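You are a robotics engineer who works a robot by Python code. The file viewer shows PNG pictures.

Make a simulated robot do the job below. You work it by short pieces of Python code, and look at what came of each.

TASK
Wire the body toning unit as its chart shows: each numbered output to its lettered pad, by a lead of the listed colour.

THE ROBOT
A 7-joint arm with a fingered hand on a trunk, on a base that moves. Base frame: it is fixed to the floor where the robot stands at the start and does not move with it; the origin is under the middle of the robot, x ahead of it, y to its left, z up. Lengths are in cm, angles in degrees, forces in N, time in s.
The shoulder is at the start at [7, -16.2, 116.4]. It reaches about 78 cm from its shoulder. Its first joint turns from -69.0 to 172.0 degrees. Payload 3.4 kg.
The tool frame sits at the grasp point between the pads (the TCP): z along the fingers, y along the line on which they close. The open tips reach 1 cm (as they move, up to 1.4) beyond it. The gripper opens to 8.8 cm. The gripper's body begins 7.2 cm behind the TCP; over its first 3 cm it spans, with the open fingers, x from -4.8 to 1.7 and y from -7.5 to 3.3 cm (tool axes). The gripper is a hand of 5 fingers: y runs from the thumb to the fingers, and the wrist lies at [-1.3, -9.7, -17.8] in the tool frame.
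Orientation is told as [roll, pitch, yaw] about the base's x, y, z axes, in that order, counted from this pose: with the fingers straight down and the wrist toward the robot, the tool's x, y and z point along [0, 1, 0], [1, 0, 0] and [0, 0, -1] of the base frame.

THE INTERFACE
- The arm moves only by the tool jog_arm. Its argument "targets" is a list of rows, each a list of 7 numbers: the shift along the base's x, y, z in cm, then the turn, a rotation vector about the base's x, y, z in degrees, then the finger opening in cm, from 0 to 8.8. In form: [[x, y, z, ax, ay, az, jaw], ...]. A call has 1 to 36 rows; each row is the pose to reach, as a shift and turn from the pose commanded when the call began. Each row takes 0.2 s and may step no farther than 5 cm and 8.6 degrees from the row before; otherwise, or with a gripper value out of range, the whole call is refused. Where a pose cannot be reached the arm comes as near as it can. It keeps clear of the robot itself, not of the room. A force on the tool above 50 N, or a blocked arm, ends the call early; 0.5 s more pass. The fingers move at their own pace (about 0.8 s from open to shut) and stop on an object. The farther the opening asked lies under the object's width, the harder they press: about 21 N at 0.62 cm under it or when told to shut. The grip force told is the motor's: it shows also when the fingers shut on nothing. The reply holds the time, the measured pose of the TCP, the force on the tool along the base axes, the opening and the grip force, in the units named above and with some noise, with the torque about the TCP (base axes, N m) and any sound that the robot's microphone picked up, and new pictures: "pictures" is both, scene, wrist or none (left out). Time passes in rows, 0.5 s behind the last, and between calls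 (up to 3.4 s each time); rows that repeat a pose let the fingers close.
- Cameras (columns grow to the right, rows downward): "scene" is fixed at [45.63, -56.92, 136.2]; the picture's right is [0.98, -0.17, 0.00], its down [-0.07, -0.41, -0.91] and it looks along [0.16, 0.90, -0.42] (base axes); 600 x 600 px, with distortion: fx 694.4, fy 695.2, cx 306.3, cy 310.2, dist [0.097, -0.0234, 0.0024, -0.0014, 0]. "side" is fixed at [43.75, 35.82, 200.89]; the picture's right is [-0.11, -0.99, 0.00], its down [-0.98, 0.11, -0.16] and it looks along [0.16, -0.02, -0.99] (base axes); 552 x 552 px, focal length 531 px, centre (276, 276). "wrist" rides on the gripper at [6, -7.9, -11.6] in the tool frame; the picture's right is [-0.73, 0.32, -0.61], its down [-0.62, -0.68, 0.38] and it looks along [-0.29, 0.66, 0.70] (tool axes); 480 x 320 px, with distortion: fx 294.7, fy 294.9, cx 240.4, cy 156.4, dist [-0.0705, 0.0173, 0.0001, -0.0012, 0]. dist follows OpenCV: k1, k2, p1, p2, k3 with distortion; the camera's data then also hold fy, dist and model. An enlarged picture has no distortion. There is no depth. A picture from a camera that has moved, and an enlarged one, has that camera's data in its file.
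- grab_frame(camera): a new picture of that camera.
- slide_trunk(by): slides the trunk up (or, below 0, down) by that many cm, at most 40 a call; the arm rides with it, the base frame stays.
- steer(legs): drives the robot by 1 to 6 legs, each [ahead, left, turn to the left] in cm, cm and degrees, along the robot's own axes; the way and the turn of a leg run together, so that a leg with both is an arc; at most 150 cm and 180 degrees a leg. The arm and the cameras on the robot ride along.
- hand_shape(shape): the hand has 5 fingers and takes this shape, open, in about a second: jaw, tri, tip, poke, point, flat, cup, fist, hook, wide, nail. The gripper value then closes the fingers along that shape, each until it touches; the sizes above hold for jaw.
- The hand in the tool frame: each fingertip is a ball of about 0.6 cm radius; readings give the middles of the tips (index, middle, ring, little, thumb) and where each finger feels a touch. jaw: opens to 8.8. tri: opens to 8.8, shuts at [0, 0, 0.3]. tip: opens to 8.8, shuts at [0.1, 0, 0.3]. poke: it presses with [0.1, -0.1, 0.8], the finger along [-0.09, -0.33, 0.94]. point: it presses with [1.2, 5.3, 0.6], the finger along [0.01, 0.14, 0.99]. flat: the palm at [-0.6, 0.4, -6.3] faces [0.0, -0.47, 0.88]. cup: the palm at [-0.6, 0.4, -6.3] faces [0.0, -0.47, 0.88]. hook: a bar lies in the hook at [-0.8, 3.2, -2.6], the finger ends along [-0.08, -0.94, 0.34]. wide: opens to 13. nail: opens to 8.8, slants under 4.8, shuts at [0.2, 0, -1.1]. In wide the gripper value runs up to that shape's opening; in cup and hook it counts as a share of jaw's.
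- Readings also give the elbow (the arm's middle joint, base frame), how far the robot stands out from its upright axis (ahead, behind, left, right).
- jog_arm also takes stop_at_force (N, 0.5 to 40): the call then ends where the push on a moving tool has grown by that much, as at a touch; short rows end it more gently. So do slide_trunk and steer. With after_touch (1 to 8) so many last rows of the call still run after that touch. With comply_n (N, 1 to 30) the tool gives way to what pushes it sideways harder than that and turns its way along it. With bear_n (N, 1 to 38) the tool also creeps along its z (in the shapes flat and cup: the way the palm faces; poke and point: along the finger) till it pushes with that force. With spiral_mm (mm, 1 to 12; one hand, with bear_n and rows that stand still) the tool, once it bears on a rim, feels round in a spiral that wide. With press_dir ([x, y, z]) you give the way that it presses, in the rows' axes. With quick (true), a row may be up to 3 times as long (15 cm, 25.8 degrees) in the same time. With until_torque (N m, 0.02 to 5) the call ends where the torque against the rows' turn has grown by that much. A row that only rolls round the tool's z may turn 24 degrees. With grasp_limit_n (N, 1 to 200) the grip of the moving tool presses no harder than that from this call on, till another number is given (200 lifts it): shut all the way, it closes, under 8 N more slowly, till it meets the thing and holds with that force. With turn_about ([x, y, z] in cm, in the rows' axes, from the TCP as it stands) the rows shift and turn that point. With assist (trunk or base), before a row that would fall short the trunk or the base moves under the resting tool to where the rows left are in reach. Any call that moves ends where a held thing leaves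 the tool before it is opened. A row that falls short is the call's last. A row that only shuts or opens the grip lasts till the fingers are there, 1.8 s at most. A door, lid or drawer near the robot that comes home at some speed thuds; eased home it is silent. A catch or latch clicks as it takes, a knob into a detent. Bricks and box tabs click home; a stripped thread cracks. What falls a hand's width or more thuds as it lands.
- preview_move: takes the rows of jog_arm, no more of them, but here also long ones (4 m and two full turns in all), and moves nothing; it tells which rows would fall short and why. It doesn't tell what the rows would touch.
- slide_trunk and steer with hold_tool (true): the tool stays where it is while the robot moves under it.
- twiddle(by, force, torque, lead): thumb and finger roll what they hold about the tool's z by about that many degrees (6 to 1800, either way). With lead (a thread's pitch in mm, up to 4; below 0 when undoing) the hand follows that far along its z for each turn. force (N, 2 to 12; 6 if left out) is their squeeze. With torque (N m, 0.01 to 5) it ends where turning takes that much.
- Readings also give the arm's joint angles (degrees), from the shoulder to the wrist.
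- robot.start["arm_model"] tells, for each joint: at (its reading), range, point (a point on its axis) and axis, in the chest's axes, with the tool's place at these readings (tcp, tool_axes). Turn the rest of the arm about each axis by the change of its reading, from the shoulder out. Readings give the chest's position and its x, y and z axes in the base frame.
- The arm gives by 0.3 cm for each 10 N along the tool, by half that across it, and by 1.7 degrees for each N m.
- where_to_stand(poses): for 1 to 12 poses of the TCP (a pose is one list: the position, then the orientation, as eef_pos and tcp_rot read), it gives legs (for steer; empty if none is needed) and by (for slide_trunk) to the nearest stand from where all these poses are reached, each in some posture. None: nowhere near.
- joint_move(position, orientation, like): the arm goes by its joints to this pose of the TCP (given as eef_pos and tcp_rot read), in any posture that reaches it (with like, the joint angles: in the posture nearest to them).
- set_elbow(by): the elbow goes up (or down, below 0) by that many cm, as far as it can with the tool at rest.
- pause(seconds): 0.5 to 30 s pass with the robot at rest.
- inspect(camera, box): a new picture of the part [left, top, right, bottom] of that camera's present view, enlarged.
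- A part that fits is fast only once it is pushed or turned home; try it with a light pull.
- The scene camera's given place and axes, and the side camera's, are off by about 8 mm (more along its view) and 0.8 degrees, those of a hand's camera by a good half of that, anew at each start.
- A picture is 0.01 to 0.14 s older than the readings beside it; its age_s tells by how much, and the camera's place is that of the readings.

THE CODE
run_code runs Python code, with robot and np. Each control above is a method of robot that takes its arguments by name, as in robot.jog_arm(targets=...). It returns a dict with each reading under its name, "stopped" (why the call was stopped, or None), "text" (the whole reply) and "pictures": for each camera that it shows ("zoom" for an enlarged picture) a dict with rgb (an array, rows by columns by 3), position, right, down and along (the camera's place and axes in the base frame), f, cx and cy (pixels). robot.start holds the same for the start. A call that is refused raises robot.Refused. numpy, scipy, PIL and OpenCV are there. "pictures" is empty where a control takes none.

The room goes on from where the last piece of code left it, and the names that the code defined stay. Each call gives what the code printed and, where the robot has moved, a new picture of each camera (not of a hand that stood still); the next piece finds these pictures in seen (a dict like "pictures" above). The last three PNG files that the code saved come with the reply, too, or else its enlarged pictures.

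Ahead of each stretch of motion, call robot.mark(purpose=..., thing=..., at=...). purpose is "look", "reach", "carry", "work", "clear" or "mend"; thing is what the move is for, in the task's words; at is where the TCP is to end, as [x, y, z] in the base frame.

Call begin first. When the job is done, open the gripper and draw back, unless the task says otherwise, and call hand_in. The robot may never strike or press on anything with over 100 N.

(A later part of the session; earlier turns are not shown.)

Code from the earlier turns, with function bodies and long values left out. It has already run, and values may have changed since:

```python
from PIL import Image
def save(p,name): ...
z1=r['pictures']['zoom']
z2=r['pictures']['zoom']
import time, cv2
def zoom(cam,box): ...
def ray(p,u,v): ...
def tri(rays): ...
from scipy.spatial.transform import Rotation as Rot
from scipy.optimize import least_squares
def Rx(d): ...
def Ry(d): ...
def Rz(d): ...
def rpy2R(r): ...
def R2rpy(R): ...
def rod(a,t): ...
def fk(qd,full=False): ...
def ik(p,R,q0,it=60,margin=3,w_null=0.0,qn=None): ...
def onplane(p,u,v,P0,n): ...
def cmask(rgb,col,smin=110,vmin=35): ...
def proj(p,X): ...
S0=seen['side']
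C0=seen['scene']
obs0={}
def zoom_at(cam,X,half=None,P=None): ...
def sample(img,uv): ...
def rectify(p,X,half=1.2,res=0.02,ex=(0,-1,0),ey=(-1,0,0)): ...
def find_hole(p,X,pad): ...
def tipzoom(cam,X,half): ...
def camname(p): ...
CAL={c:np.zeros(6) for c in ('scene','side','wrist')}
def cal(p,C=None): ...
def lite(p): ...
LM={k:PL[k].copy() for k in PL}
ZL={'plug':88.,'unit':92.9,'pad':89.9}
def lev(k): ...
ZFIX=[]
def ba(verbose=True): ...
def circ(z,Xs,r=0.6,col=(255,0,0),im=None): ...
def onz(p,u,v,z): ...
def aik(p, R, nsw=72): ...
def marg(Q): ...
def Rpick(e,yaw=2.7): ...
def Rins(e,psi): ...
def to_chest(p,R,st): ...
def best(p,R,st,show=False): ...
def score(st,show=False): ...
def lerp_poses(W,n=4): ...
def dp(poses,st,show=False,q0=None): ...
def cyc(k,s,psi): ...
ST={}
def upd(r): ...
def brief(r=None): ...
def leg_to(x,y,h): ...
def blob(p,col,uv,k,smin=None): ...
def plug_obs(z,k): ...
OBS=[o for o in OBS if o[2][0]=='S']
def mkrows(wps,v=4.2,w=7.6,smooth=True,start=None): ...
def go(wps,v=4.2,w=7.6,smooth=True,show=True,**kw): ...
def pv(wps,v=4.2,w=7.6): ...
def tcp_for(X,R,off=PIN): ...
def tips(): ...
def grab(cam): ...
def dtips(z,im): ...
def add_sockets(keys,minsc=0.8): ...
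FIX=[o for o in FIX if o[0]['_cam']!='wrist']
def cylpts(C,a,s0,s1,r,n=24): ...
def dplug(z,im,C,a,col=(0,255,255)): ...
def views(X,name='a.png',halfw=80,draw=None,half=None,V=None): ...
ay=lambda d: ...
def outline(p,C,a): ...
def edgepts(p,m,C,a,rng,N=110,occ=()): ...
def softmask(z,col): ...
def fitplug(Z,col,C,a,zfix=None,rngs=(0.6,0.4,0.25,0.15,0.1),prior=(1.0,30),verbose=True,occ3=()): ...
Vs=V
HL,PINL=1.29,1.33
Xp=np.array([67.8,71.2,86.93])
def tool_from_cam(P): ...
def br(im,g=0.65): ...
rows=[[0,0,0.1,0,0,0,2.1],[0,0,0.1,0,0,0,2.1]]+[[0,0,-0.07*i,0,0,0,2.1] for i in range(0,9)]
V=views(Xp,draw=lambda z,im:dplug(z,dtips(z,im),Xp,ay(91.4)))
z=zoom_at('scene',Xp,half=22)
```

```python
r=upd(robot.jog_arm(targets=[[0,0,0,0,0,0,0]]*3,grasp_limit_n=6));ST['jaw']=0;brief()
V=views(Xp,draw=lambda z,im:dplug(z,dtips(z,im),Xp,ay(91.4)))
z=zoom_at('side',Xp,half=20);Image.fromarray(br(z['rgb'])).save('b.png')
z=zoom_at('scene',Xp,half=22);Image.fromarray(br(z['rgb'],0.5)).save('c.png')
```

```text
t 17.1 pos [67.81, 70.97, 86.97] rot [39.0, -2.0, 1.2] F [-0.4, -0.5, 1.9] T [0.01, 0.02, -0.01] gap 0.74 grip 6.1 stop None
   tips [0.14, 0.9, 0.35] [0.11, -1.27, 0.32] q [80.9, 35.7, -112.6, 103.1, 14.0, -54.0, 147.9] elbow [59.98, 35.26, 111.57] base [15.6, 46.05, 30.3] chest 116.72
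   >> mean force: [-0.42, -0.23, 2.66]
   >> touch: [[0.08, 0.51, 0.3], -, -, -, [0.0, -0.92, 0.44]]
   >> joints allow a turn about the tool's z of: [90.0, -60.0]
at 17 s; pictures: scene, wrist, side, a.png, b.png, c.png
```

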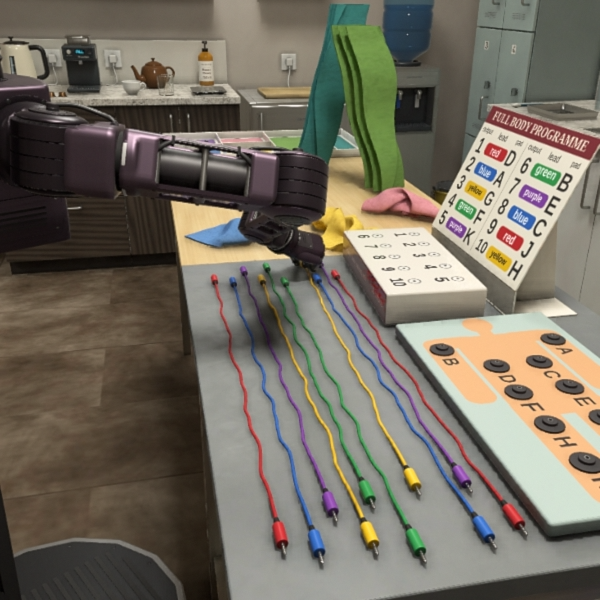

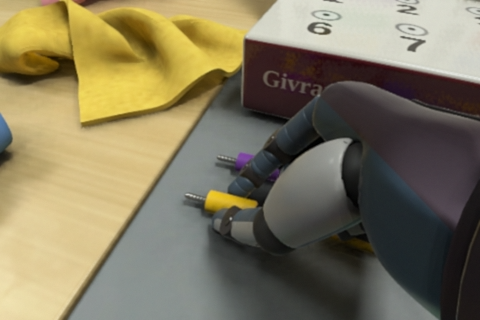

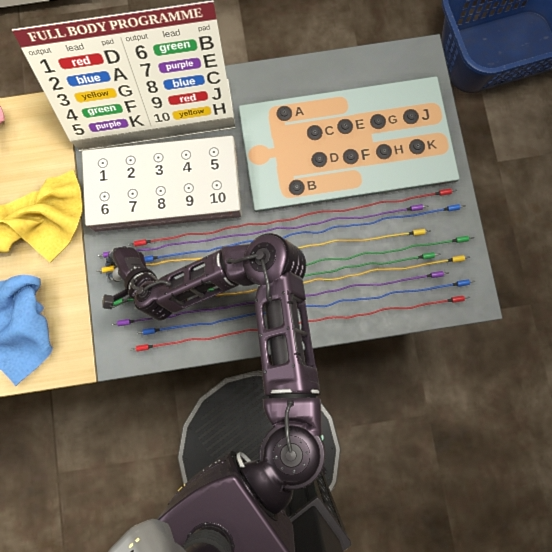

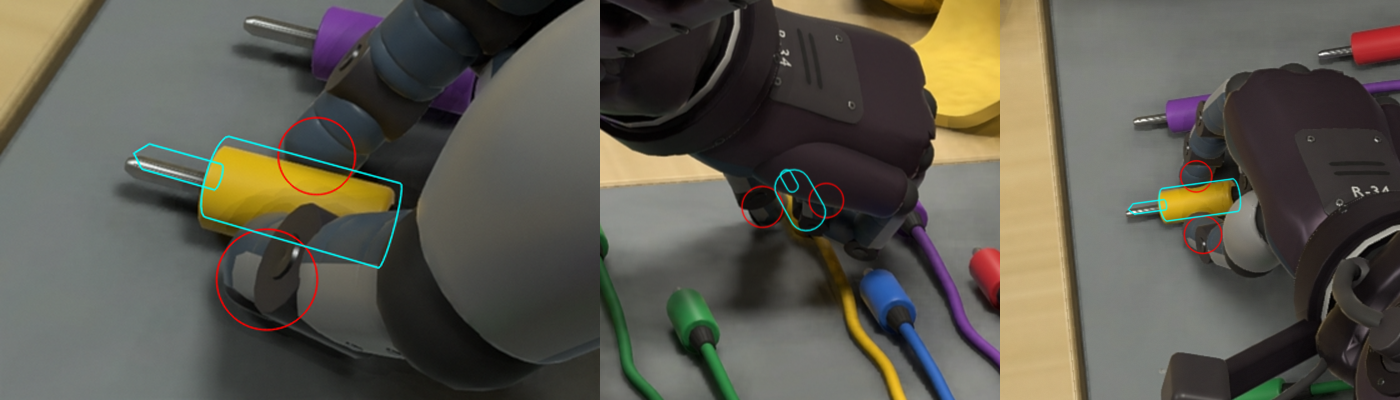

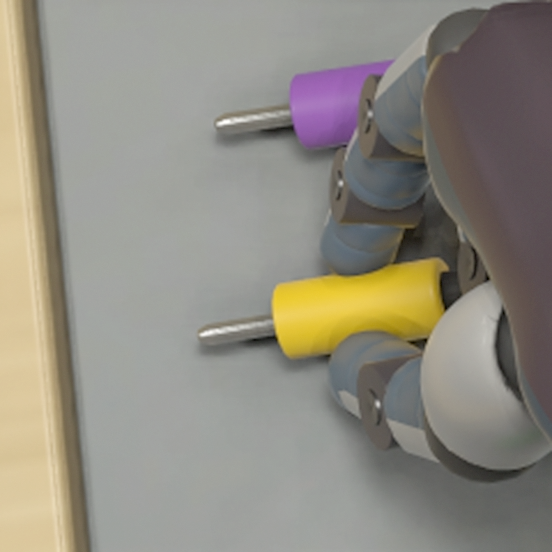

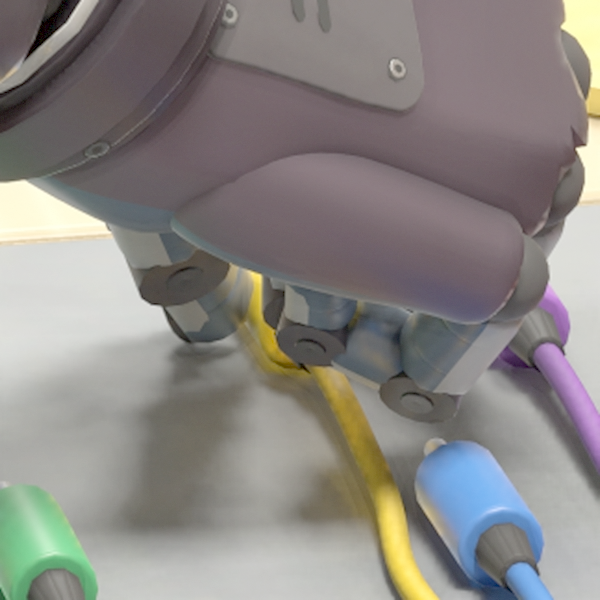

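```python
robot.mark(purpose='carry',thing='yellow lead, plug for output 3',at=(LM['S3']+[0,0,1.6]).round(1).tolist())
Vg=V
r=upd(robot.jog_arm(targets=[[0,0,z,0,0,0,0] for z in (0.5,1.3,2.3,3.5,5)]));brief()
X=ST['p']+ST['R']@np.array([0.1,-0.2,0.35])
V=views(X,draw=dtips)
```

```text
t 18.6 pos [67.99, 71.01, 91.98] rot [39.0, -2.0, 1.1] F [0.1, -0.9, -0.4] T [0.0, 0.0, 0.02] gap 0.81 grip 3.7 stop None
   tips [0.12, 0.87, 0.25] [0.11, -1.27, 0.32] q [87.4, 37.5, -111.6, 108.0, 21.2, -56.4, 144.3] elbow [60.66, 34.53, 114.6] base [15.6, 46.05, 30.3] chest 116.94
   >> touch: [[0.1, 0.52, 0.28], -, -, -, [0.09, -0.63, 0.28]]
   >> joints allow a turn about the tool's z of: [80.0, -360.0]
at 19 s; pictures: scene, wrist, side, a.png
```

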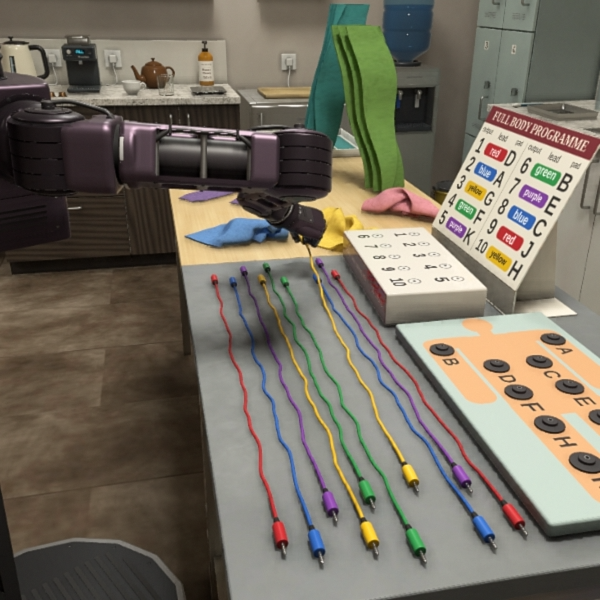

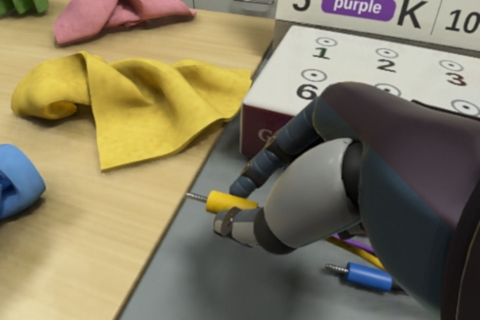

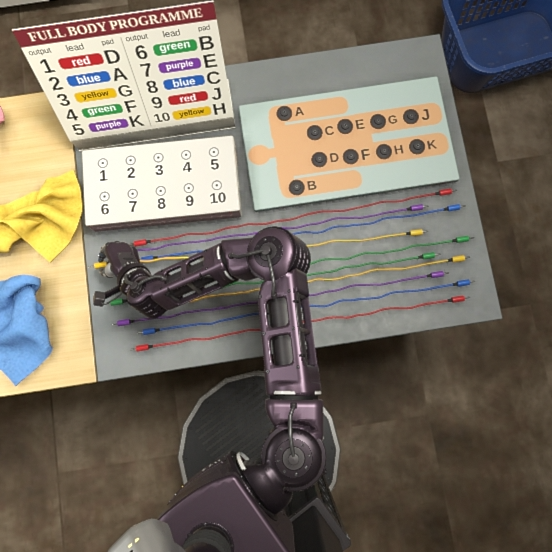

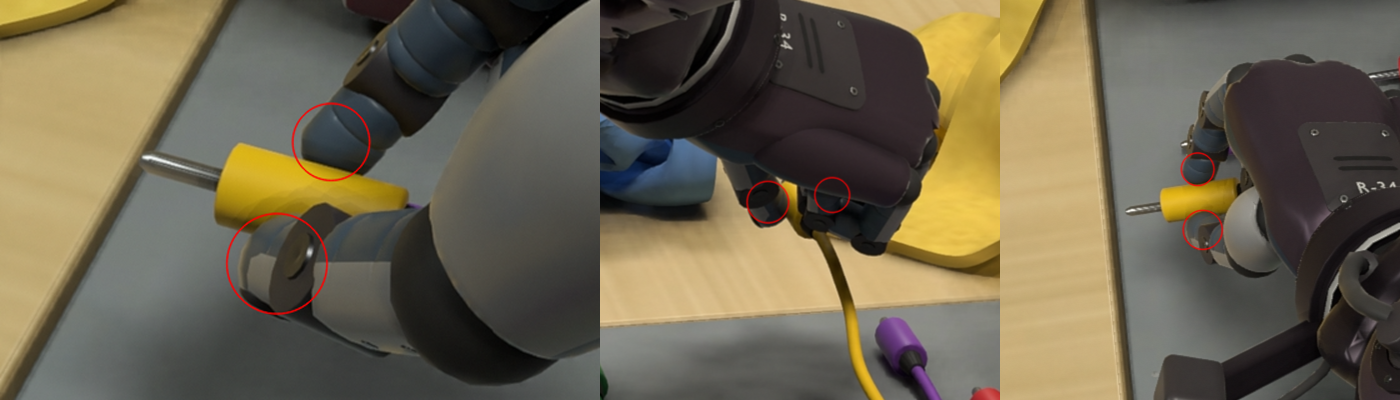

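```python
cT=np.array([5.97,-7.87,-11.62])
def posekey(p):return tuple(np.round(p['position'],2))
POFF={}
_cal0=cal
def cal(p,C=None,PO=None):
    if p.get('_cal'):return p
    q=_cal0(p,C);o=(POFF if PO is None else PO).get(posekey(p))
    if o is not None:
        Q=Rot.from_rotvec(np.radians(o[3:])).as_matrix()
        q.update(position=q['position']+o[:3],right=Q@q['right'],down=Q@q['down'],along=Q@q['along'])
    return q
def tool_pose(P):
    p,R=tool_from_cam(P);o=POFF.get(posekey(P),np.zeros(6));Q=Rot.from_rotvec(np.radians(o[3:])).as_matrix()
    c=np.array(P['position']);return c+o[:3]+Q@(p-c),Q@R
PRI=np.array([.12,.12,.12,.08,.08,.08])
def ba(verbose=True):
    names=sorted({o[2] for o in OBS});idx={k:i for i,k in enumerate(names)}
    keys=sorted({posekey(o[0]) for o in OBS if o[0]['_cam']=='wrist'});nk=len(keys)
    groups={}
    for o in OBS+FIX:groups.setdefault((o[0]['_cam'],posekey(o[0]),isinstance(o[2],str)),[]).append(o)
    G=[]
    for (c,k,isl),g in groups.items():
        xy=np.array([[(o[1][0]-o[0]['cx'])/o[0]['f'],(o[1][1]-o[0]['cy'])/o[0]['f']] for o in g])
        G.append((g,xy,np.array([o[3] for o in g]),isl))
    def unpack(x):
        C={'scene':x[0:6],'side':x[6:12],'wrist':x[12:18]};Z=dict(zip(('plug','unit','pad'),x[18:21]))
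        return C,Z,dict(zip(keys,x[21:21+6*nk].reshape(-1,6))),x[21+6*nk:].reshape(-1,2)
    def res(x,detail=False):
        C,Z,PO,XY=unpack(x);out=[];det=[]
        for g,xy,sg,isl in G:
            p=cal(g[0][0],C,PO if isl else {})
            X=np.array([np.r_[XY[idx[o[2]]],Z[lev(o[2])]] if isl else o[2] for o in g])-p['position']
            d=X@p['along'];e=np.stack([X@p['right'],X@p['down']],1)-xy*d[:,None]
            out.append((e/sg[:,None]).ravel())
            if detail:det+=[(o[0]['_cam'],o[2] if isl else 'fix',ee) for o,ee in zip(g,e)]
        if detail:return det
        out+=[C['scene']/[.5,.5,.9,.5,.5,.5],C['side']/[.5,.5,.9,.5,.5,.5],C['wrist']/[.3,.3,.4,.3,.3,.3]]+[v/PRI for v in PO.values()]
        out+=[np.array([(Z[k]-z)/s]) for k,z,s in ZFIX]
        return np.concatenate(out)
    x0=np.r_[CAL['scene'],CAL['side'],CAL['wrist'],[ZL[k] for k in ('plug','unit','pad')],np.array([POFF.get(k,np.zeros(6)) for k in keys]).ravel(),np.array([LM[k][:2] for k in names]).ravel()]
    s=least_squares(res,x0,loss='soft_l1',f_scale=2.0,max_nfev=30)
    C,Z,PO,XY=unpack(s.x);CAL.update({k:v.copy() for k,v in C.items()});ZL.update(Z);POFF.update({k:v.copy() for k,v in PO.items()})
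    for k in names:LM[k]=np.r_[XY[idx[k]],Z[lev(k)]]
    sd=np.sqrt(np.diag(np.linalg.inv(s.jac.T@s.jac)))
    if verbose:
        for c in CAL:print(c,CAL[c].round(2),end=' ')
        print();print({k:round(float(v),2) for k,v in ZL.items()},'sd z',sd[18:21].round(2),'sd xy',sd[21+6*nk:].reshape(-1,2).mean(0).round(2),'cost',round(s.cost,1))
        for k,v in list(PO.items())[-8:]:print('   ',[float(x) for x in k],v.round(2))
        for c,k,e in res(s.x,True):
            if np.linalg.norm(e)>0.1:print('  ',c,k,e.round(2))
FIX=[(o[0],o[1],o[2],0.16) for o in FIX if o[0]['_cam']!='wrist']
# fingertips in the wrist camera, in the frame of that picture's own pose
for z,uvs,F in [(Vs['wrist'],[(475/1.875,96/1.875),(355/1.875,386/1.875)],[[0.01,1.61,0.46],[-0.01,-1.79,0.17]]),(V['wrist'],[(336/1.25,143/1.25),(283/1.25,262/1.25)],[[0.12,0.87,0.25],[0.11,-1.27,0.32]])]:
    p,R=tool_from_cam(z)
    for uv,f in zip(uvs,F):FIX.append((lite(z),np.array(uv),p+R@np.array(f),0.1))
t=add_sockets(['1','2','3','6'])
ba();print(LM['S3'].round(2),np.linalg.norm(LM['S1']-LM['S5'])/4,np.linalg.norm(LM['S1']-LM['S6']))
pt,Rt=tool_pose(V['wrist']);X=pt+Rt@np.array([0.1,-0.2,0.35])
C1,a1=fitplug([V['wrist'],V['side']],'yellow',X+[0,0.2,0],ay(93))
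Ct,at=Rt.T@(C1-pt),Rt.T@a1;print('tool',pt.round(2),ST['p'],'plug in tool',Ct.round(2),at.round(3),np.degrees(np.arctan2(at[0],at[2])))
_=views(X,V=V,draw=lambda z,im:dplug(z,im,C1,a1))
stn=(ST['base'][0],ST['base'][1],ST['base'][2],116.5)
for a in (40,55,70,85,100):print(a,dp(cyc('Y2L','3',a),stn))
```

```text
1 0.87 [-0.08  0.  ]; 2 0.89 [-0.06 -0.01]; 3 0.86 [-0.04 -0.02]; 6 0.91 [-0.08  0.  ]; 
scene [-0.06  0.46  0.33  0.06  0.22 -0.51] side [-0.14 -0.08  0.13  0.01 -0.46  0.21] wrist [ 0.02  0.37 -0.43 -0.02 -0.2   0.38] 
{'plug': 86.98, 'unit': 92.29, 'pad': 89.22} sd z [0.12 0.12 0.12] sd xy [0.12 0.09] cost 38.4
    [32.61, 2.93, 116.78] [ 0.06 -0.02  0.07 -0.02 -0.    0.1 ]
    [42.07, 64.86, 116.86] [-0.09 -0.01 -0.02  0.    0.01 -0.01]
    [59.66, 68.06, 104.46] [-0.03  0.02  0.02  0.   -0.    0.  ]
    [59.9, 67.34, 103.57] [ 0.09 -0.03 -0.    0.04  0.04 -0.09]
   scene fix [-0.08 -0.13]
   side fix [ 0.13 -0.14]
   wrist fix [-0.13  0.09]
[89.68 57.28 92.29] 5.990420795429602 7.477052757575063
fit yellow [67.68 71.08 91.76] [-0.039  0.999 -0.007] pts [66, 80] cost/pt 0.69
tool [67.9  70.87 91.98] [67.99 71.01 91.98] plug in tool [ 0.04 -0.22  0.3 ] [ 0.775 -0.02   0.631] 50.83275728041468
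40 19.479211939519438
55 25.14207657970058
70 27.322109917519178
85 27.4231229018655
100 27.482275841829818
at 19 s; pictures: a.png
```

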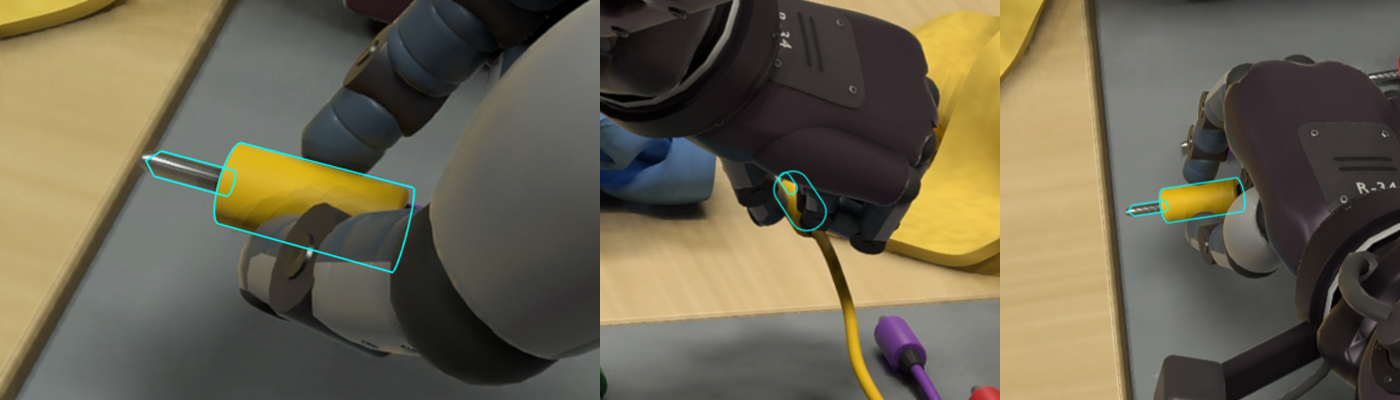

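```python
HS={'iTip':(0.1,1.2,0.3,.57),'iDIP':(0.3,2.0,-1.0,.7),'iPIP':(0.6,2.8,-2.9,.75),'iMCP':(1.0,2.6,-6.3,.85),'mPIP':(-0.9,2.75,-2.2,.75),'mDIP':(-0.8,0.7,-2.5,.65),'rPIP':(-2.4,2.3,-2.7,.75),'rDIP':(-2.2,0.3,-3.0,.65),'lPIP':(-3.8,1.5,-3.7,.7),'lDIP':(-3.5,-0.1,-3.7,.62),'lMid':(-3.8,1.65,-5.3,.65),'lMCP':(-3.8,1.8,-6.9,.8),'tTip':(0.1,-1.5,0.3,.68),'tIP':(0.3,-2.4,-1.4,.8),'tMCP':(0.4,-3,-4,.95),'then':(0.3,-3,-6,1.5),'pa1':(-3.3,-0.5,-8.6,1.5),'pa2':(0.2,-0.5,-8.6,1.6),'pa3':(-3.2,-3.5,-11,1.6),'pa4':(0,-4,-11,1.8),'wr1':(-1.3,-6.5,-13.5,3.3),'wr2':(-1.3,-9.7,-17.8,4.5),'cam':(6.3,-8.6,-12.3,2.0),'camb':(3.5,-7.5,-13,1.0)}
HN=list(HS);HP=np.array([HS[k][:3] for k in HN]);HR=np.array([HS[k][3] for k in HN])
ZT=86.25
def boxd(P,c,yaw,h):
    q=np.abs((P-c)@Rz(yaw))-h;return np.linalg.norm(np.maximum(q,0),axis=1)+np.minimum(q.max(1),0)
uc=np.mean([onz(z1,*uv,ZL['unit']) for uv in [(182,333),(516,300),(531,463),(188,496)]],0);bc=np.mean([onz(z2,*uv,88.2) for uv in [(21,123),(458,59),(506,287),(54,353)]],0)
DONE={}
def obst(P,skip=()):
    D={'table':P[:,2]-ZT,'unit':boxd(P,np.r_[uc[:2],ZL['unit']-3],-0.3,np.array([8.25,16.4,3])),'board':boxd(P,np.r_[bc[:2],87.2],2.4,np.array([12.35,22.8,1.0])),'chart':boxd(P,np.array([107,58.5,100]),2.4,np.array([10.5,18.5,16]))}
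    for k in 'ABCDEFGHJK':
        if k not in skip:D['pad'+k]=np.linalg.norm(P-(LM['S'+k]-[0,0,0.8]),axis=1)-0.95
    for k in DONE:
        if k in skip:continue
        X=LM['S'+k];z=np.clip(P[:,2],X[2],X[2]+3.4);D['plug'+k]=np.linalg.norm(P-np.c_[np.tile(X[:2],(len(P),1)),z],axis=1)-0.6
    return D
def clear(p,R,skip=(),noTips=False):
    D=obst(p+HP@R.T,skip);out=[]
    for k,d in D.items():
        d=d-HR
        if noTips:d[[HN.index('iTip'),HN.index('tTip')]]=9
        i=d.argmin();out.append((round(float(d[i]),2),k,HN[i]))
    return sorted(out)
def rowposes(rows):return [(ST['p']+np.array(x[:3]),Rot.from_rotvec(np.radians(x[3:6])).as_matrix()@ST['R']) for x in rows]
def chk(rows,skip=(),n=4):
    best={}
    for i,(p,R) in enumerate(rowposes(rows)):
        for d,k,h in clear(p,R,skip):
            if k not in best or d<best[k][0]:best[k]=(d,k,h,i)
    L=sorted(best.values());print('clearance',L[:n]);return L[0][0]
def align(R,at):
    a=R@at;v=np.cross(a,[0,0,-1.]);s=np.linalg.norm(v)
    return Rot.from_rotvec(v/max(s,1e-9)*np.arctan2(s,-a[2])).as_matrix()@R
TIPD=HL+PINL
def ins_pose(key,e,psi,Ct,at,h):
    R=align(Rins(e,psi),at);return LM['S'+key]+[0,0,h]-R@(Ct+at*TIPD),R
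def mixR(A,B,t):return Rot.from_rotvec(Rot.from_matrix(B@A.T).as_rotvec()*t).as_matrix()@A
ph,Rh=ins_pose('3','L',55,Ct,at,1.0);print(ph,R2rpy(Rh))
wp=[(np.array([72,65.5,97.5]),mixR(ST['R'],Rh,0.25),0),(ph+[-2,0.5,3.5],mixR(ST['R'],Rh,0.92),0),(ph,Rh,0,1.5)]
rows=mkrows(wp,v=3,w=6.5);c=chk(rows);print(clear(ph-[0,0,2.3],Rh)[:3]);rr=pv(wp,3,6.5)
if c>0.5 and 'every row is in reach' in rr['text']:
    r=go(wp,3,6.5)
    V=views(LM['S3']+[0,0,1.5],draw=lambda z,im:circ(z,[LM['S3']],0.2,im=im))
```

```text
[89.633505   57.57163175 96.13463801] [-50.83275728  -1.15546447  54.99831358]
clearance [(2.86, 'unit', 'tTip', 17), (5.25, 'chart', 'rPIP', 17), (6.16, 'table', 'tTip', 0), (18.71, 'board', 'tTip', 17)]
[(0.56, 'unit', 'tTip'), (5.25, 'chart', 'rPIP'), (6.61, 'table', 'tTip')]
18 rows: every row is in reach
fingertips at the last pose, as now bent (base frame): [[90.1, 58.1, 95.8], [86.7, 59.0, 99.5], [86.9, 58.5, 101.0], [87.1, 58.3, 102.0], [88.9, 56.4, 95.8]]
t 22.7 pos [89.55, 57.47, 96.22] rot [-51.0, -1.3, 55.2] F [0.1, 0.2, -0.9] T [0.02, -0.01, 0.01] gap 0.67 grip 3.2 stop None
   tips [0.13, 0.94, 0.37] [0.15, -1.15, 0.28] q [97.1, 33.9, -122.4, 74.3, 32.4, -49.4, 36.6] elbow [60.48, 36.54, 118.75] base [15.6, 46.05, 30.3] chest 116.99
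   >> touch: [[0.09, 0.41, 0.4], -, -, -, [0.08, -0.72, 0.3]]
   >> joints allow a turn about the tool's z of: [50.0, -70.0]
at 23 s; pictures: scene, wrist, side, a.png
```

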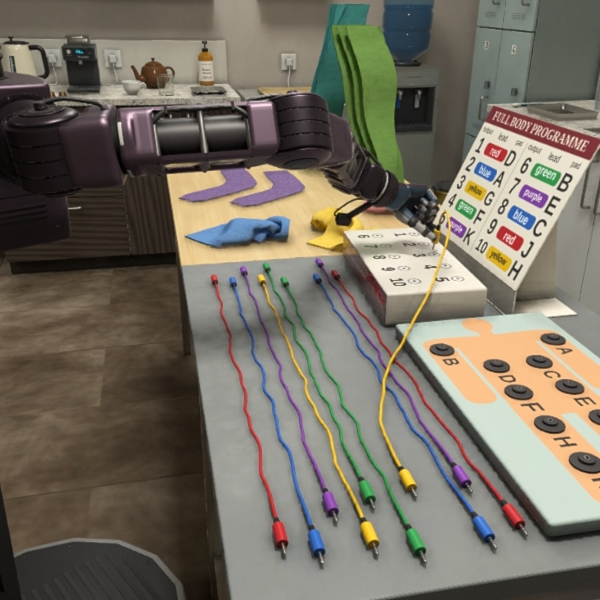

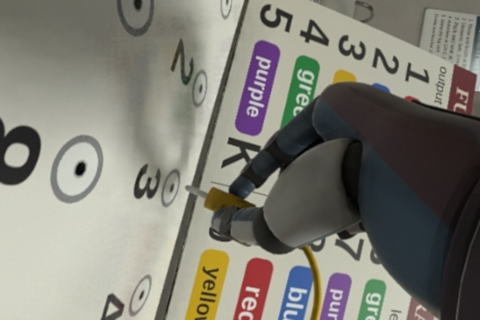

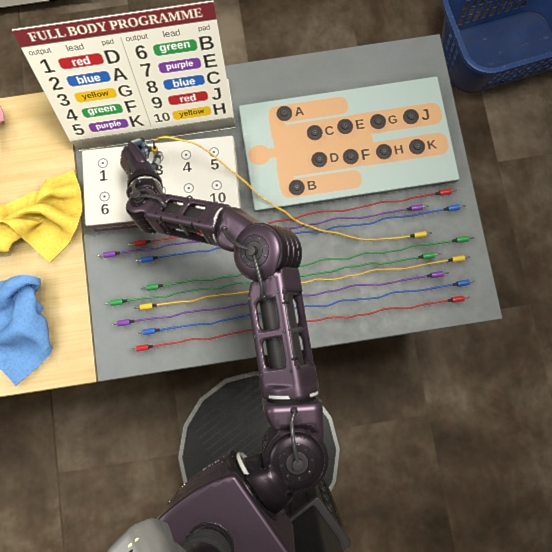

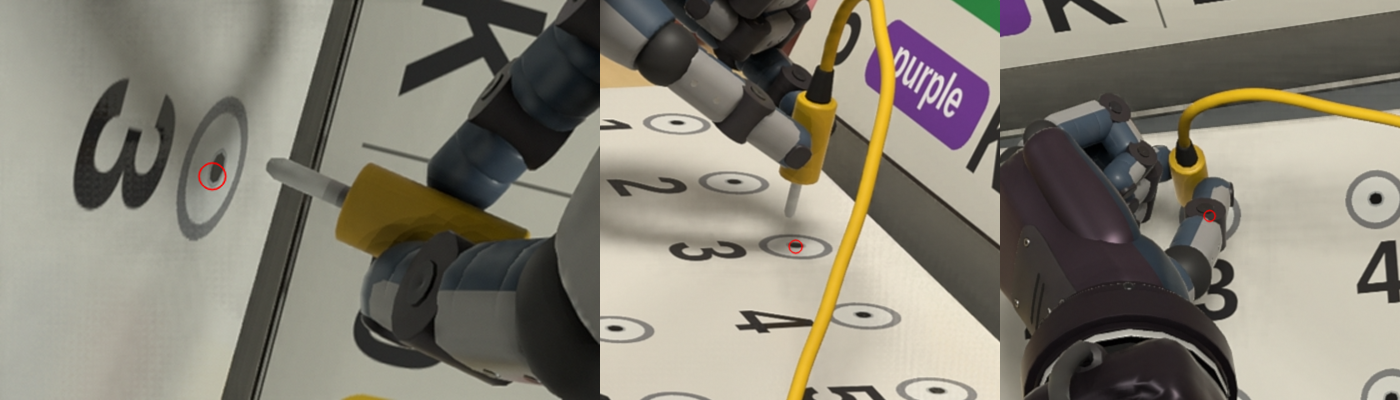

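```python
tiles=add_sockets(['2','3','4','7','8'],minsc=0.7);Image.fromarray(np.hstack(tiles)).save('b.png')
ba()
pt,Rt=tool_pose(V['wrist'])
C1,a1=fitplug([V['wrist'],V['scene'],V['side']],'yellow',pt+Rt@Ct,Rt@at)
print('tool',pt.round(2),ST['p'],'plug in tool',(Rt.T@(C1-pt)).round(2),(Rt.T@a1).round(3),'tilt',np.degrees(np.arccos(-a1[2])),'tip-hole',(C1+a1*TIPD-LM['S3']).round(2))
_=views(LM['S3']+[0,0,1.5],V=V,draw=lambda z,im:dplug(z,circ(z,[LM['S3']],0.2,im=im),C1,a1))
```

```text
2 0.63 [-0.03  0.08]; 3 0.66 [-0.04  0.12]; 4 0.65 [-0.06  0.18]; 8 0.32 [-0.08  0.12]; 
scene [-0.06  0.46  0.33  0.06  0.22 -0.51] side [-0.14 -0.08  0.13  0.01 -0.46  0.21] wrist [ 0.02  0.37 -0.43 -0.02 -0.2   0.38] 
{'plug': 86.98, 'unit': 92.29, 'pad': 89.22} sd z [0.12 0.12 0.12] sd xy [0.12 0.09] cost 38.4
    [32.61, 2.93, 116.78] [ 0.06 -0.02  0.07 -0.02 -0.    0.1 ]
    [42.07, 64.86, 116.86] [-0.09 -0.01 -0.02  0.    0.01 -0.01]
    [59.66, 68.06, 104.46] [-0.03  0.02  0.02  0.   -0.    0.  ]
    [59.9, 67.34, 103.57] [ 0.09 -0.03 -0.    0.04  0.04 -0.09]
   scene fix [-0.08 -0.13]
   side fix [ 0.13 -0.14]
   wrist fix [-0.13  0.09]
fit yellow [89.76 57.24 95.79] [-0.064  0.195 -0.979] pts [64, 79, 51] cost/pt 1.37
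tool [89.53 57.57 96.19] [89.55 57.47 96.22] plug in tool [ 0.07 -0.15  0.54] [0.865 0.103 0.491] tilt 11.849415563374814 tip-hole [-0.09  0.48  0.94]
at 23 s; pictures: b.png, a.png
```

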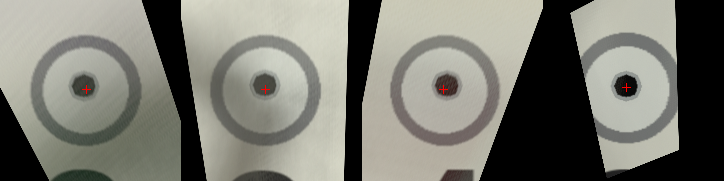

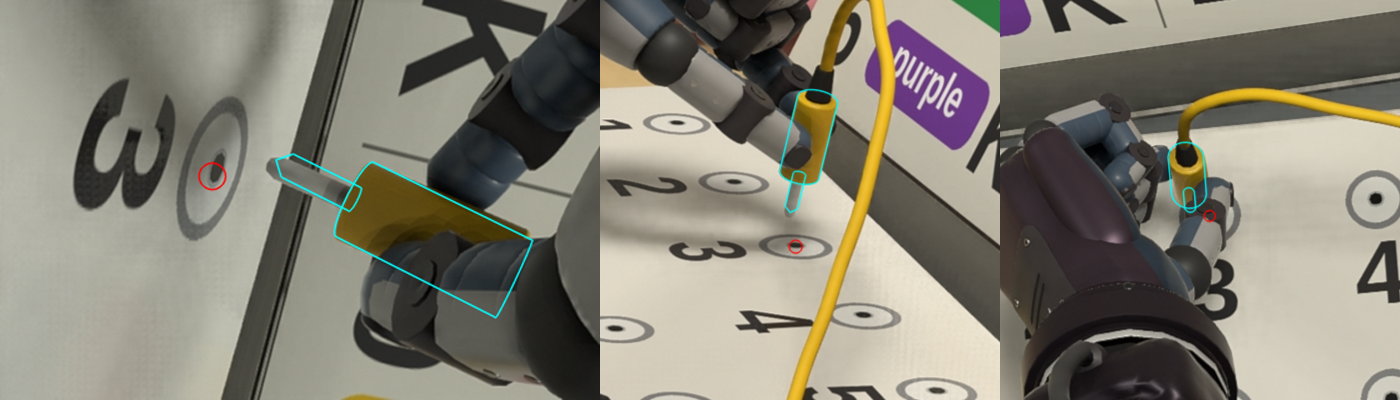

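```python
def find_hole(p,X,pad,half=1.7):
    im,g=rectify(p,X,half=half);gr=cv2.cvtColor(im,cv2.COLOR_RGB2GRAY).astype(np.float32)
    valid=cv2.erode((im.max(2)>0).astype(np.uint8),np.ones((5,5),np.uint8)).astype(np.float32)
    n=22 if pad else 60
    t=np.arange(-n,n+1)*0.02;rr=np.hypot(*np.meshgrid(t,t))
    if pad:T=np.where(rr<0.2,0,np.where(rr<0.31,1.,0.25));M=(rr<0.44)
    else:T=np.where((rr>0.9)&(rr<1.09),0.,1.);M=(rr>0.72)&(rr<1.21)
    T=cv2.GaussianBlur(T.astype(np.float32),(0,0),1.5);M=M.astype(np.float32)
    cc=lambda a,b:cv2.matchTemplate(a.astype(np.float32),b.astype(np.float32),cv2.TM_CCORR)
    gr=(gr-gr[valid>0].mean())*valid if valid.any() else gr
    N=cc(valid,M)+1e-6;sI=cc(gr,M);sT=cc(valid,T*M);sIT=cc(gr,T*M);sII=cc(gr*gr,M);sTT=cc(valid,T*T*M)
    m=(sIT-sI*sT/N)/np.sqrt(np.maximum((sII-sI*sI/N)*(sTT-sT*sT/N),1e-3));m=np.where(N>0.6*M.sum(),m,0)
    j,i=np.unravel_index(m.argmax(),m.shape)
    def sub(a,b,c):return float(np.clip(0.5*(a-c)/(a-2*b+c-1e-9),-1,1))
    di=sub(*m[j,i-1:i+2]) if 0<i<m.shape[1]-1 else 0;dj=sub(*m[j-1:j+2,i]) if 0<j<m.shape[0]-1 else 0
    Y=np.array(X)+(g[0]+(i+di+n)*0.02)*np.array([0,-1,0])+(g[0]+(j+dj+n)*0.02)*np.array([-1,0,0])
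    im=im.copy();cv2.drawMarker(im,(int(round(i+di+n)),int(round(j+dj+n))),(255,0,0),cv2.MARKER_CROSS,8,1)
    return proj(p,Y),float(m.max()),im
OBS=[o for o in OBS if not(o[2][0]=='S' and o[2][1:].isdigit() and o[0]['_cam']!='wrist')]
for k in map(str,range(1,11)):
    for z,_ in obs0['S'+k]:
        uv,s,im=find_hole(cal(z),LM['S'+k],False);OBS.append((lite(z),uv,'S'+k,0.02))
def add_sockets(keys,minsc=0.7,P=None):
    tiles=[];P=cal(P or grab('wrist'))
    for k in keys:
        X=LM['S'+k];u=proj(P,X);d=(X-P['position'])@P['along']
        if not(5<u[0]<475 and 5<u[1]<315) or d<3 or d>45:continue
        z=zoom_at('wrist',X,half=int(np.clip(1.5*2*295/d,40,100)),P=P);uv,s,im=find_hole(cal(z),X,k.isalpha());tiles.append(im)
        e=(proj(cal(z),X)-uv)*d/z['f'];print(k,round(float(s),2),e.round(2),end='; ')
        if s>minsc:OBS.append((lite(z),uv,'S'+k,0.025))
    print();return tiles
tiles=add_sockets(['2','3','4','7','8']);Image.fromarray(np.hstack(tiles)).save('b.png')
ba()
def measure(V,col,key,Ct,at,cams=('wrist','scene','side'),name='a.png',rngs=(0.6,0.4,0.25,0.15,0.1)):
    pt,Rt=tool_pose(V['wrist'])
    C1,a1=fitplug([V[c] for c in cams],col,pt+Rt@Ct,Rt@at,rngs=rngs,prior=(0.3,15))
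    Ct,at=Rt.T@(C1-pt),Rt.T@a1;d=C1+a1*TIPD-LM['S'+key]
    print('tool',pt.round(2),ST['p'],'plug in tool',Ct.round(2),at.round(3),'phi',np.degrees(np.arctan2(at[0],at[2])).round(1),'tilt',np.degrees(np.arccos(-a1[2])).round(1),'tip-hole',d.round(2),'centre-hole',(C1-LM['S'+key]).round(2))
    views(LM['S'+key]+[0,0,1.5],V=V,name=name,draw=lambda z,im:dplug(z,circ(z,[LM['S'+key]],0.2,im=im),C1,a1))
    return C1,a1,Ct,at
PINL=1.4;TIPD=HL+PINL
C1,a1,Ct,at=measure(V,'yellow','3',Rt.T@(C1-pt),Rt.T@a1)
```

```text
2 0.7 [-0.02  0.09]; 3 0.69 [-0.03  0.13]; 4 0.88 [-0.04  0.15]; 8 0.9 [-0.07  0.13]; 
scene [-0.04  0.45  0.3   0.06  0.21 -0.52] side [-0.15 -0.06  0.08  0.02 -0.47  0.19] wrist [ 0.01  0.38 -0.43 -0.01 -0.2   0.37] 
{'plug': 86.97, 'unit': 92.28, 'pad': 89.21} sd z [0.1 0.1 0.1] sd xy [0.11 0.09] cost 39.2
    [32.61, 2.93, 116.78] [ 0.07 -0.03  0.08 -0.02 -0.    0.1 ]
    [42.07, 64.86, 116.86] [-0.09  0.02 -0.01  0.01  0.01 -0.01]
    [59.66, 68.06, 104.46] [-0.02  0.04  0.01  0.01  0.    0.01]
    [59.9, 67.34, 103.57] [ 0.1  -0.   -0.01  0.04  0.04 -0.09]
    [74.51, 58.37, 98.72] [-0.03 -0.08  0.01 -0.01 -0.   -0.  ]
   scene fix [-0.09 -0.13]
   side fix [ 0.13 -0.14]
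   wrist fix [-0.12  0.08]
fit yellow [89.73 57.19 95.81] [-0.078  0.139 -0.987] pts [66, 78, 61] cost/pt 0.88
tool [89.5  57.49 96.2 ] [89.55 57.47 96.22] plug in tool [ 0.08 -0.11  0.53] [0.858 0.05  0.512] phi 59.2 tilt 9.2 tip-hole [-0.16  0.25  0.87] centre-hole [ 0.05 -0.12  3.53]
at 23 s; pictures: b.png, a.png
```

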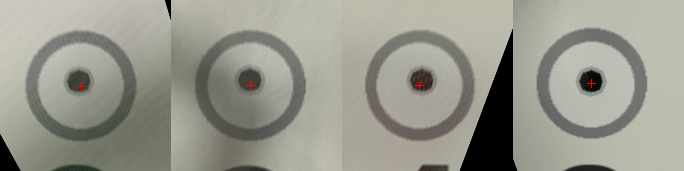

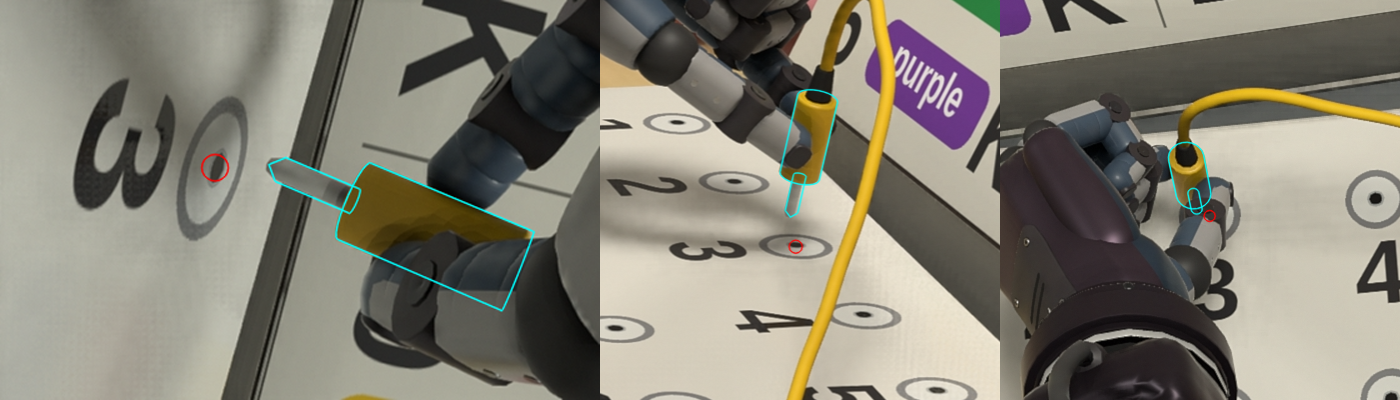

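```python
def corr_rows(C1,a1,pt,key,h,frac=1.0,n=3,jaw=0):
    v=np.cross(a1,[0,0,-1.]);s=np.linalg.norm(v);rv=v/max(s,1e-9)*np.arctan2(s,-a1[2])*frac
    tip=C1+a1*TIPD;goal=LM['S'+key]+[0,0,h];rows=[]
    for t in np.arange(1,n+1)/n:
        Q=Rot.from_rotvec(rv*t).as_matrix();tp=tip+(goal-tip)*np.array([min(1,t*1.5),min(1,t*1.5),t])
        rows.append([round(float(x),3) for x in np.r_[tp+Q@(pt-tip)-pt,np.degrees(rv*t),jaw]])
    return rows
pt,Rt=tool_pose(V['wrist'])
rows=corr_rows(C1,a1,pt,'3',0.25,frac=0.7);print(rows[-1]);p,R=rowposes(rows)[-1];print(clear(p-[0,0,1.7],R,noTips=True)[:3])
r=upd(robot.jog_arm(targets=rows));brief()
def look(key,col,Ct,at,keys,cams=('wrist','scene','side'),**kw):
    V=views(LM['S'+key]+[0,0,1.5],name=None);relocate(keys)
    return (V,)+measure(V,col,key,Ct,at,cams,**kw)
def relocate(keys,minsc=0.6):
    P0=grab('wrist');k0=posekey(P0);POFF.pop(k0,None);n0=len(OBS);add_sockets(keys,minsc,P0);O=OBS[n0:]
    if not O:print('no landmarks');return
    def res(x):
        out=[]
        for z,uv,k,sg in O:
            p=cal(z,None,{k0:x});X=LM[k];out.append((proj(p,X)-uv)*((X-p['position'])@p['along'])/p['f']/0.02)
        return np.concatenate(out+[x/PRI])
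    s=least_squares(res,np.zeros(6),loss='soft_l1',f_scale=1.5);POFF[k0]=s.x;print('wrist offset',s.x.round(2),'cost',round(s.cost,1))
V,C1,a1,Ct,at=look('3','yellow',Ct,at,['2','3','4','8'])
```

```text
[-0.006, 0.044, -0.633, -5.612, -3.124, -0.0, 0.0]
[(1.15, 'unit', 'iDIP'), (5.54, 'chart', 'rPIP'), (7.18, 'table', 'iDIP')]
t 23.7 pos [89.55, 57.6, 95.5] rot [-56.4, 1.4, 55.1] F [-0.5, 0.3, 0.0] T [0.03, 0.0, 0.02] gap 0.67 grip 2.8 stop None
   tips [0.13, 0.94, 0.37] [0.15, -1.15, 0.28] q [95.9, 31.5, -123.9, 73.4, 29.4, -53.0, 36.0] elbow [60.73, 37.28, 118.47] base [15.6, 46.05, 30.3] chest 116.99
   >> touch: [[0.03, 0.54, 0.36], -, -, -, [0.14, -0.73, 0.23]]
   >> joints allow a turn about the tool's z of: [60.0, -70.0]
2 0.72 [-0.07  0.  ]; 3 0.54 [-0.09  0.03]; 4 0.93 [-0.1   0.06]; 8 0.91 [-0.1   0.03]; 
wrist offset [-0.08 -0.06 -0.04  0.    0.01 -0.  ] cost 0.5
fit yellow [89.68 57.28 95.16] [-0.05   0.056 -0.997] pts [66, 78, 68] cost/pt 0.87
tool [89.39 57.61 95.53] [89.55 57.6  95.5 ] plug in tool [ 0.07 -0.1   0.56] [0.871 0.044 0.489] phi 60.7 tilt 4.3 tip-hole [-0.14  0.12  0.2 ] centre-hole [-0.01 -0.03  2.88]
at 24 s; pictures: scene, wrist, side, a.png
```

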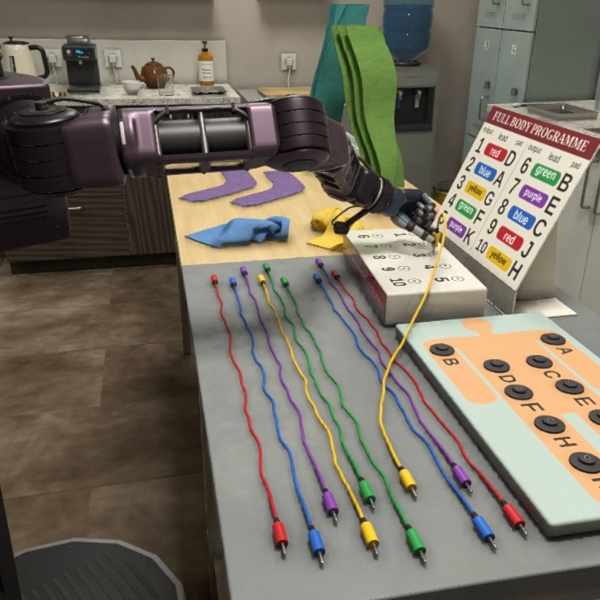

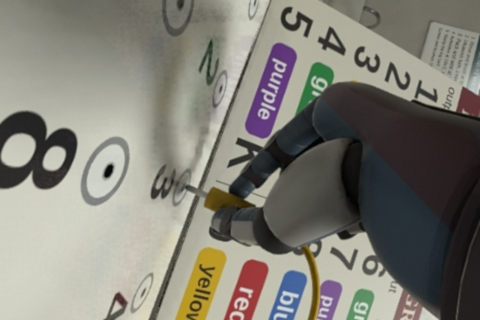

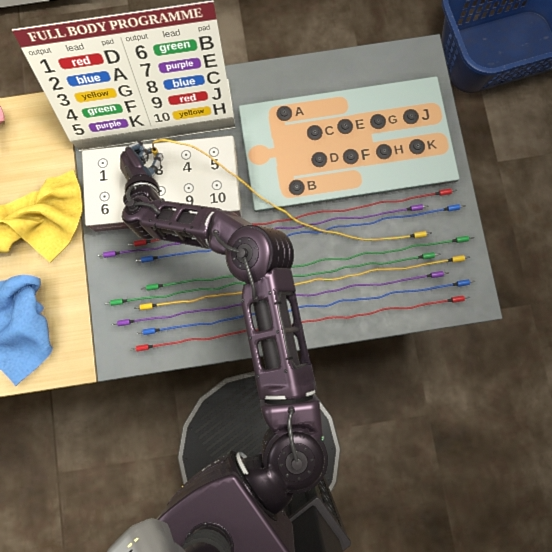

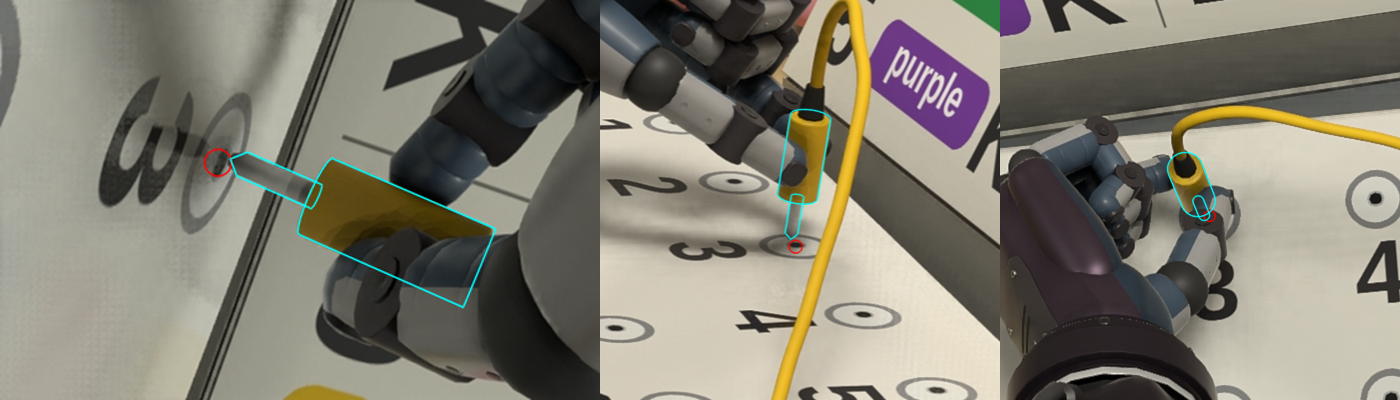

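```python
robot.mark(purpose='work',thing='yellow lead, plug into output 3',at=(ST['p']+[0,0,-1.6]).round(1).tolist())
d=C1+a1*TIPD-LM['S3'];dx,dy=-d[0],-d[1]
rows=[[dx,dy,0,0,0,0,0]]+[[dx,dy,-0.1*i,0,0,0,0] for i in range(1,7)]+[[dx*(1-i/6),dy*(1-i/6),-0.6-0.1*i,0,0,0,0] for i in range(1,6)]
r=upd(robot.jog_arm(targets=rows,stop_at_force=2.5));brief()
V,C1,a1,Ct,at=look('3','yellow',Ct,at,['2','4','8'])
```

```text
t 25.6 pos [89.57, 57.44, 95.13] rot [-56.4, 1.4, 55.1] F [-0.6, 0.0, 0.4] T [0.03, 0.02, -0.03] gap 0.79 grip 3.5 stop stopped in row 7: the force on the tool changed by as much as was asked; the commanded pose now lies on the row's line, as far along as the tool got
   tips [0.15, 0.82, 0.39] [0.02, -1.06, 0.22] q [95.3, 31.6, -123.8, 72.9, 29.0, -52.5, 36.1] elbow [60.57, 37.31, 118.03] base [15.6, 46.05, 30.3] chest 116.99
   >> touch: [[0.06, 0.67, 0.29], -, -, -, [-0.01, -0.64, 0.16]]
   >> joints allow a turn about the tool's z of: [50.0, -70.0]
   >> stopped in row 7: the force on the tool changed by as much as was asked; the commanded pose now lies on the row's line, as far along as the tool got
2 0.68 [ 0.01 -0.01]; 4 0.91 [-0.01  0.07]; 8 0.9 [-0.02  0.02]; 
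wrist offset [-0.09 -0.02  0.04 -0.    0.   -0.  ] cost 0.4
fit yellow [89.9  57.13 94.98] [-0.069 -0.031 -0.997] pts [70, 79, 65] cost/pt 0.96
tool [89.55 57.37 95.19] [89.57 57.44 95.13] plug in tool [-0.07  0.01  0.47] [ 0.853 -0.039  0.52 ] phi 58.7 tilt 4.3 tip-hole [ 0.03 -0.27  0.02] centre-hole [ 0.22 -0.19  2.7 ]
at 26 s; pictures: scene, wrist, side, a.png
```

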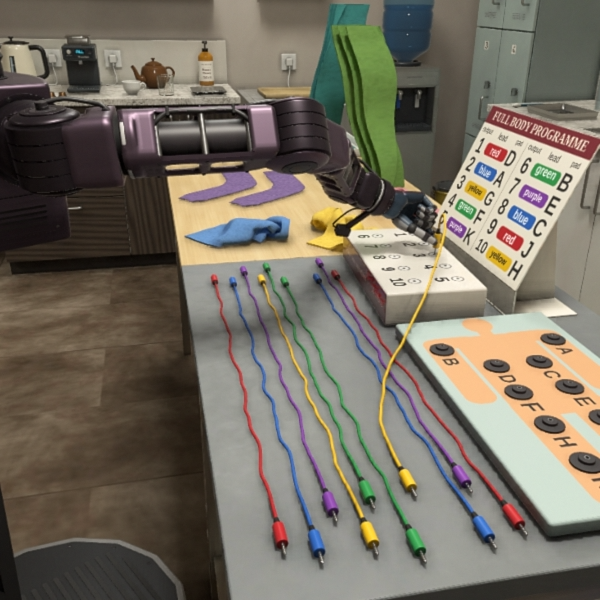

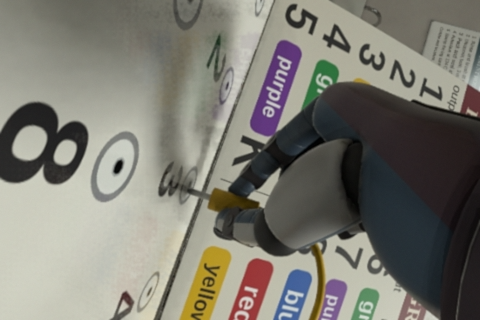

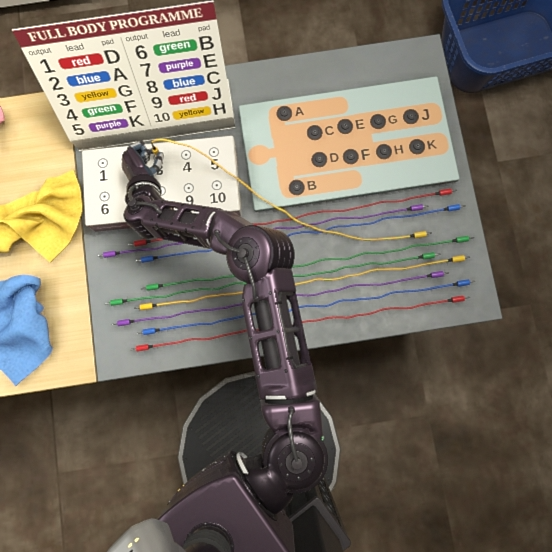

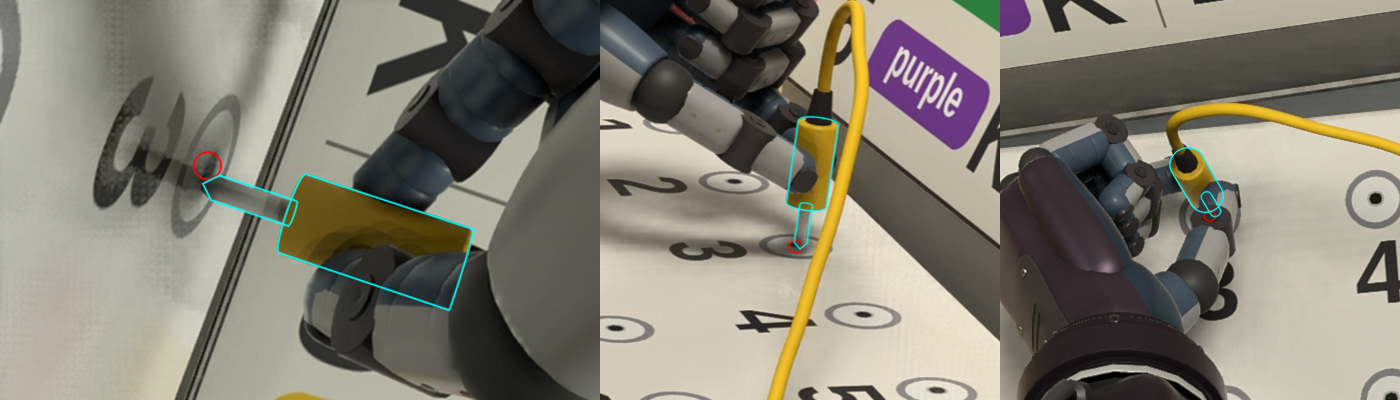

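```python
X=C1
pt,Rt=tool_pose(V['wrist']);F=np.array(ST['r']['fingertips']);ta,tb=pt+Rt@F[0],pt+Rt@F[4]
def dd(z):
    im=np.ascontiguousarray(br(z['rgb'],0.55));circ(z,[ta],0.57,im=im);circ(z,[tb],0.68,im=im);return im
z=zoom_at('wrist',X+a1*0.8,half=48,P=cal(grab('wrist')));Image.fromarray(dd(z)).resize((960,640),Image.BICUBIC).save('a.png')
z=zoom_at('side',X,half=18,P=cal(S0));Image.fromarray(dd(z)).save('b.png')
z=zoom_at('scene',X+a1*0.8,half=22,P=cal(C0));Image.fromarray(dd(z)).save('c.png')
```

```text
at 26 s; pictures: a.png, b.png, c.png
```

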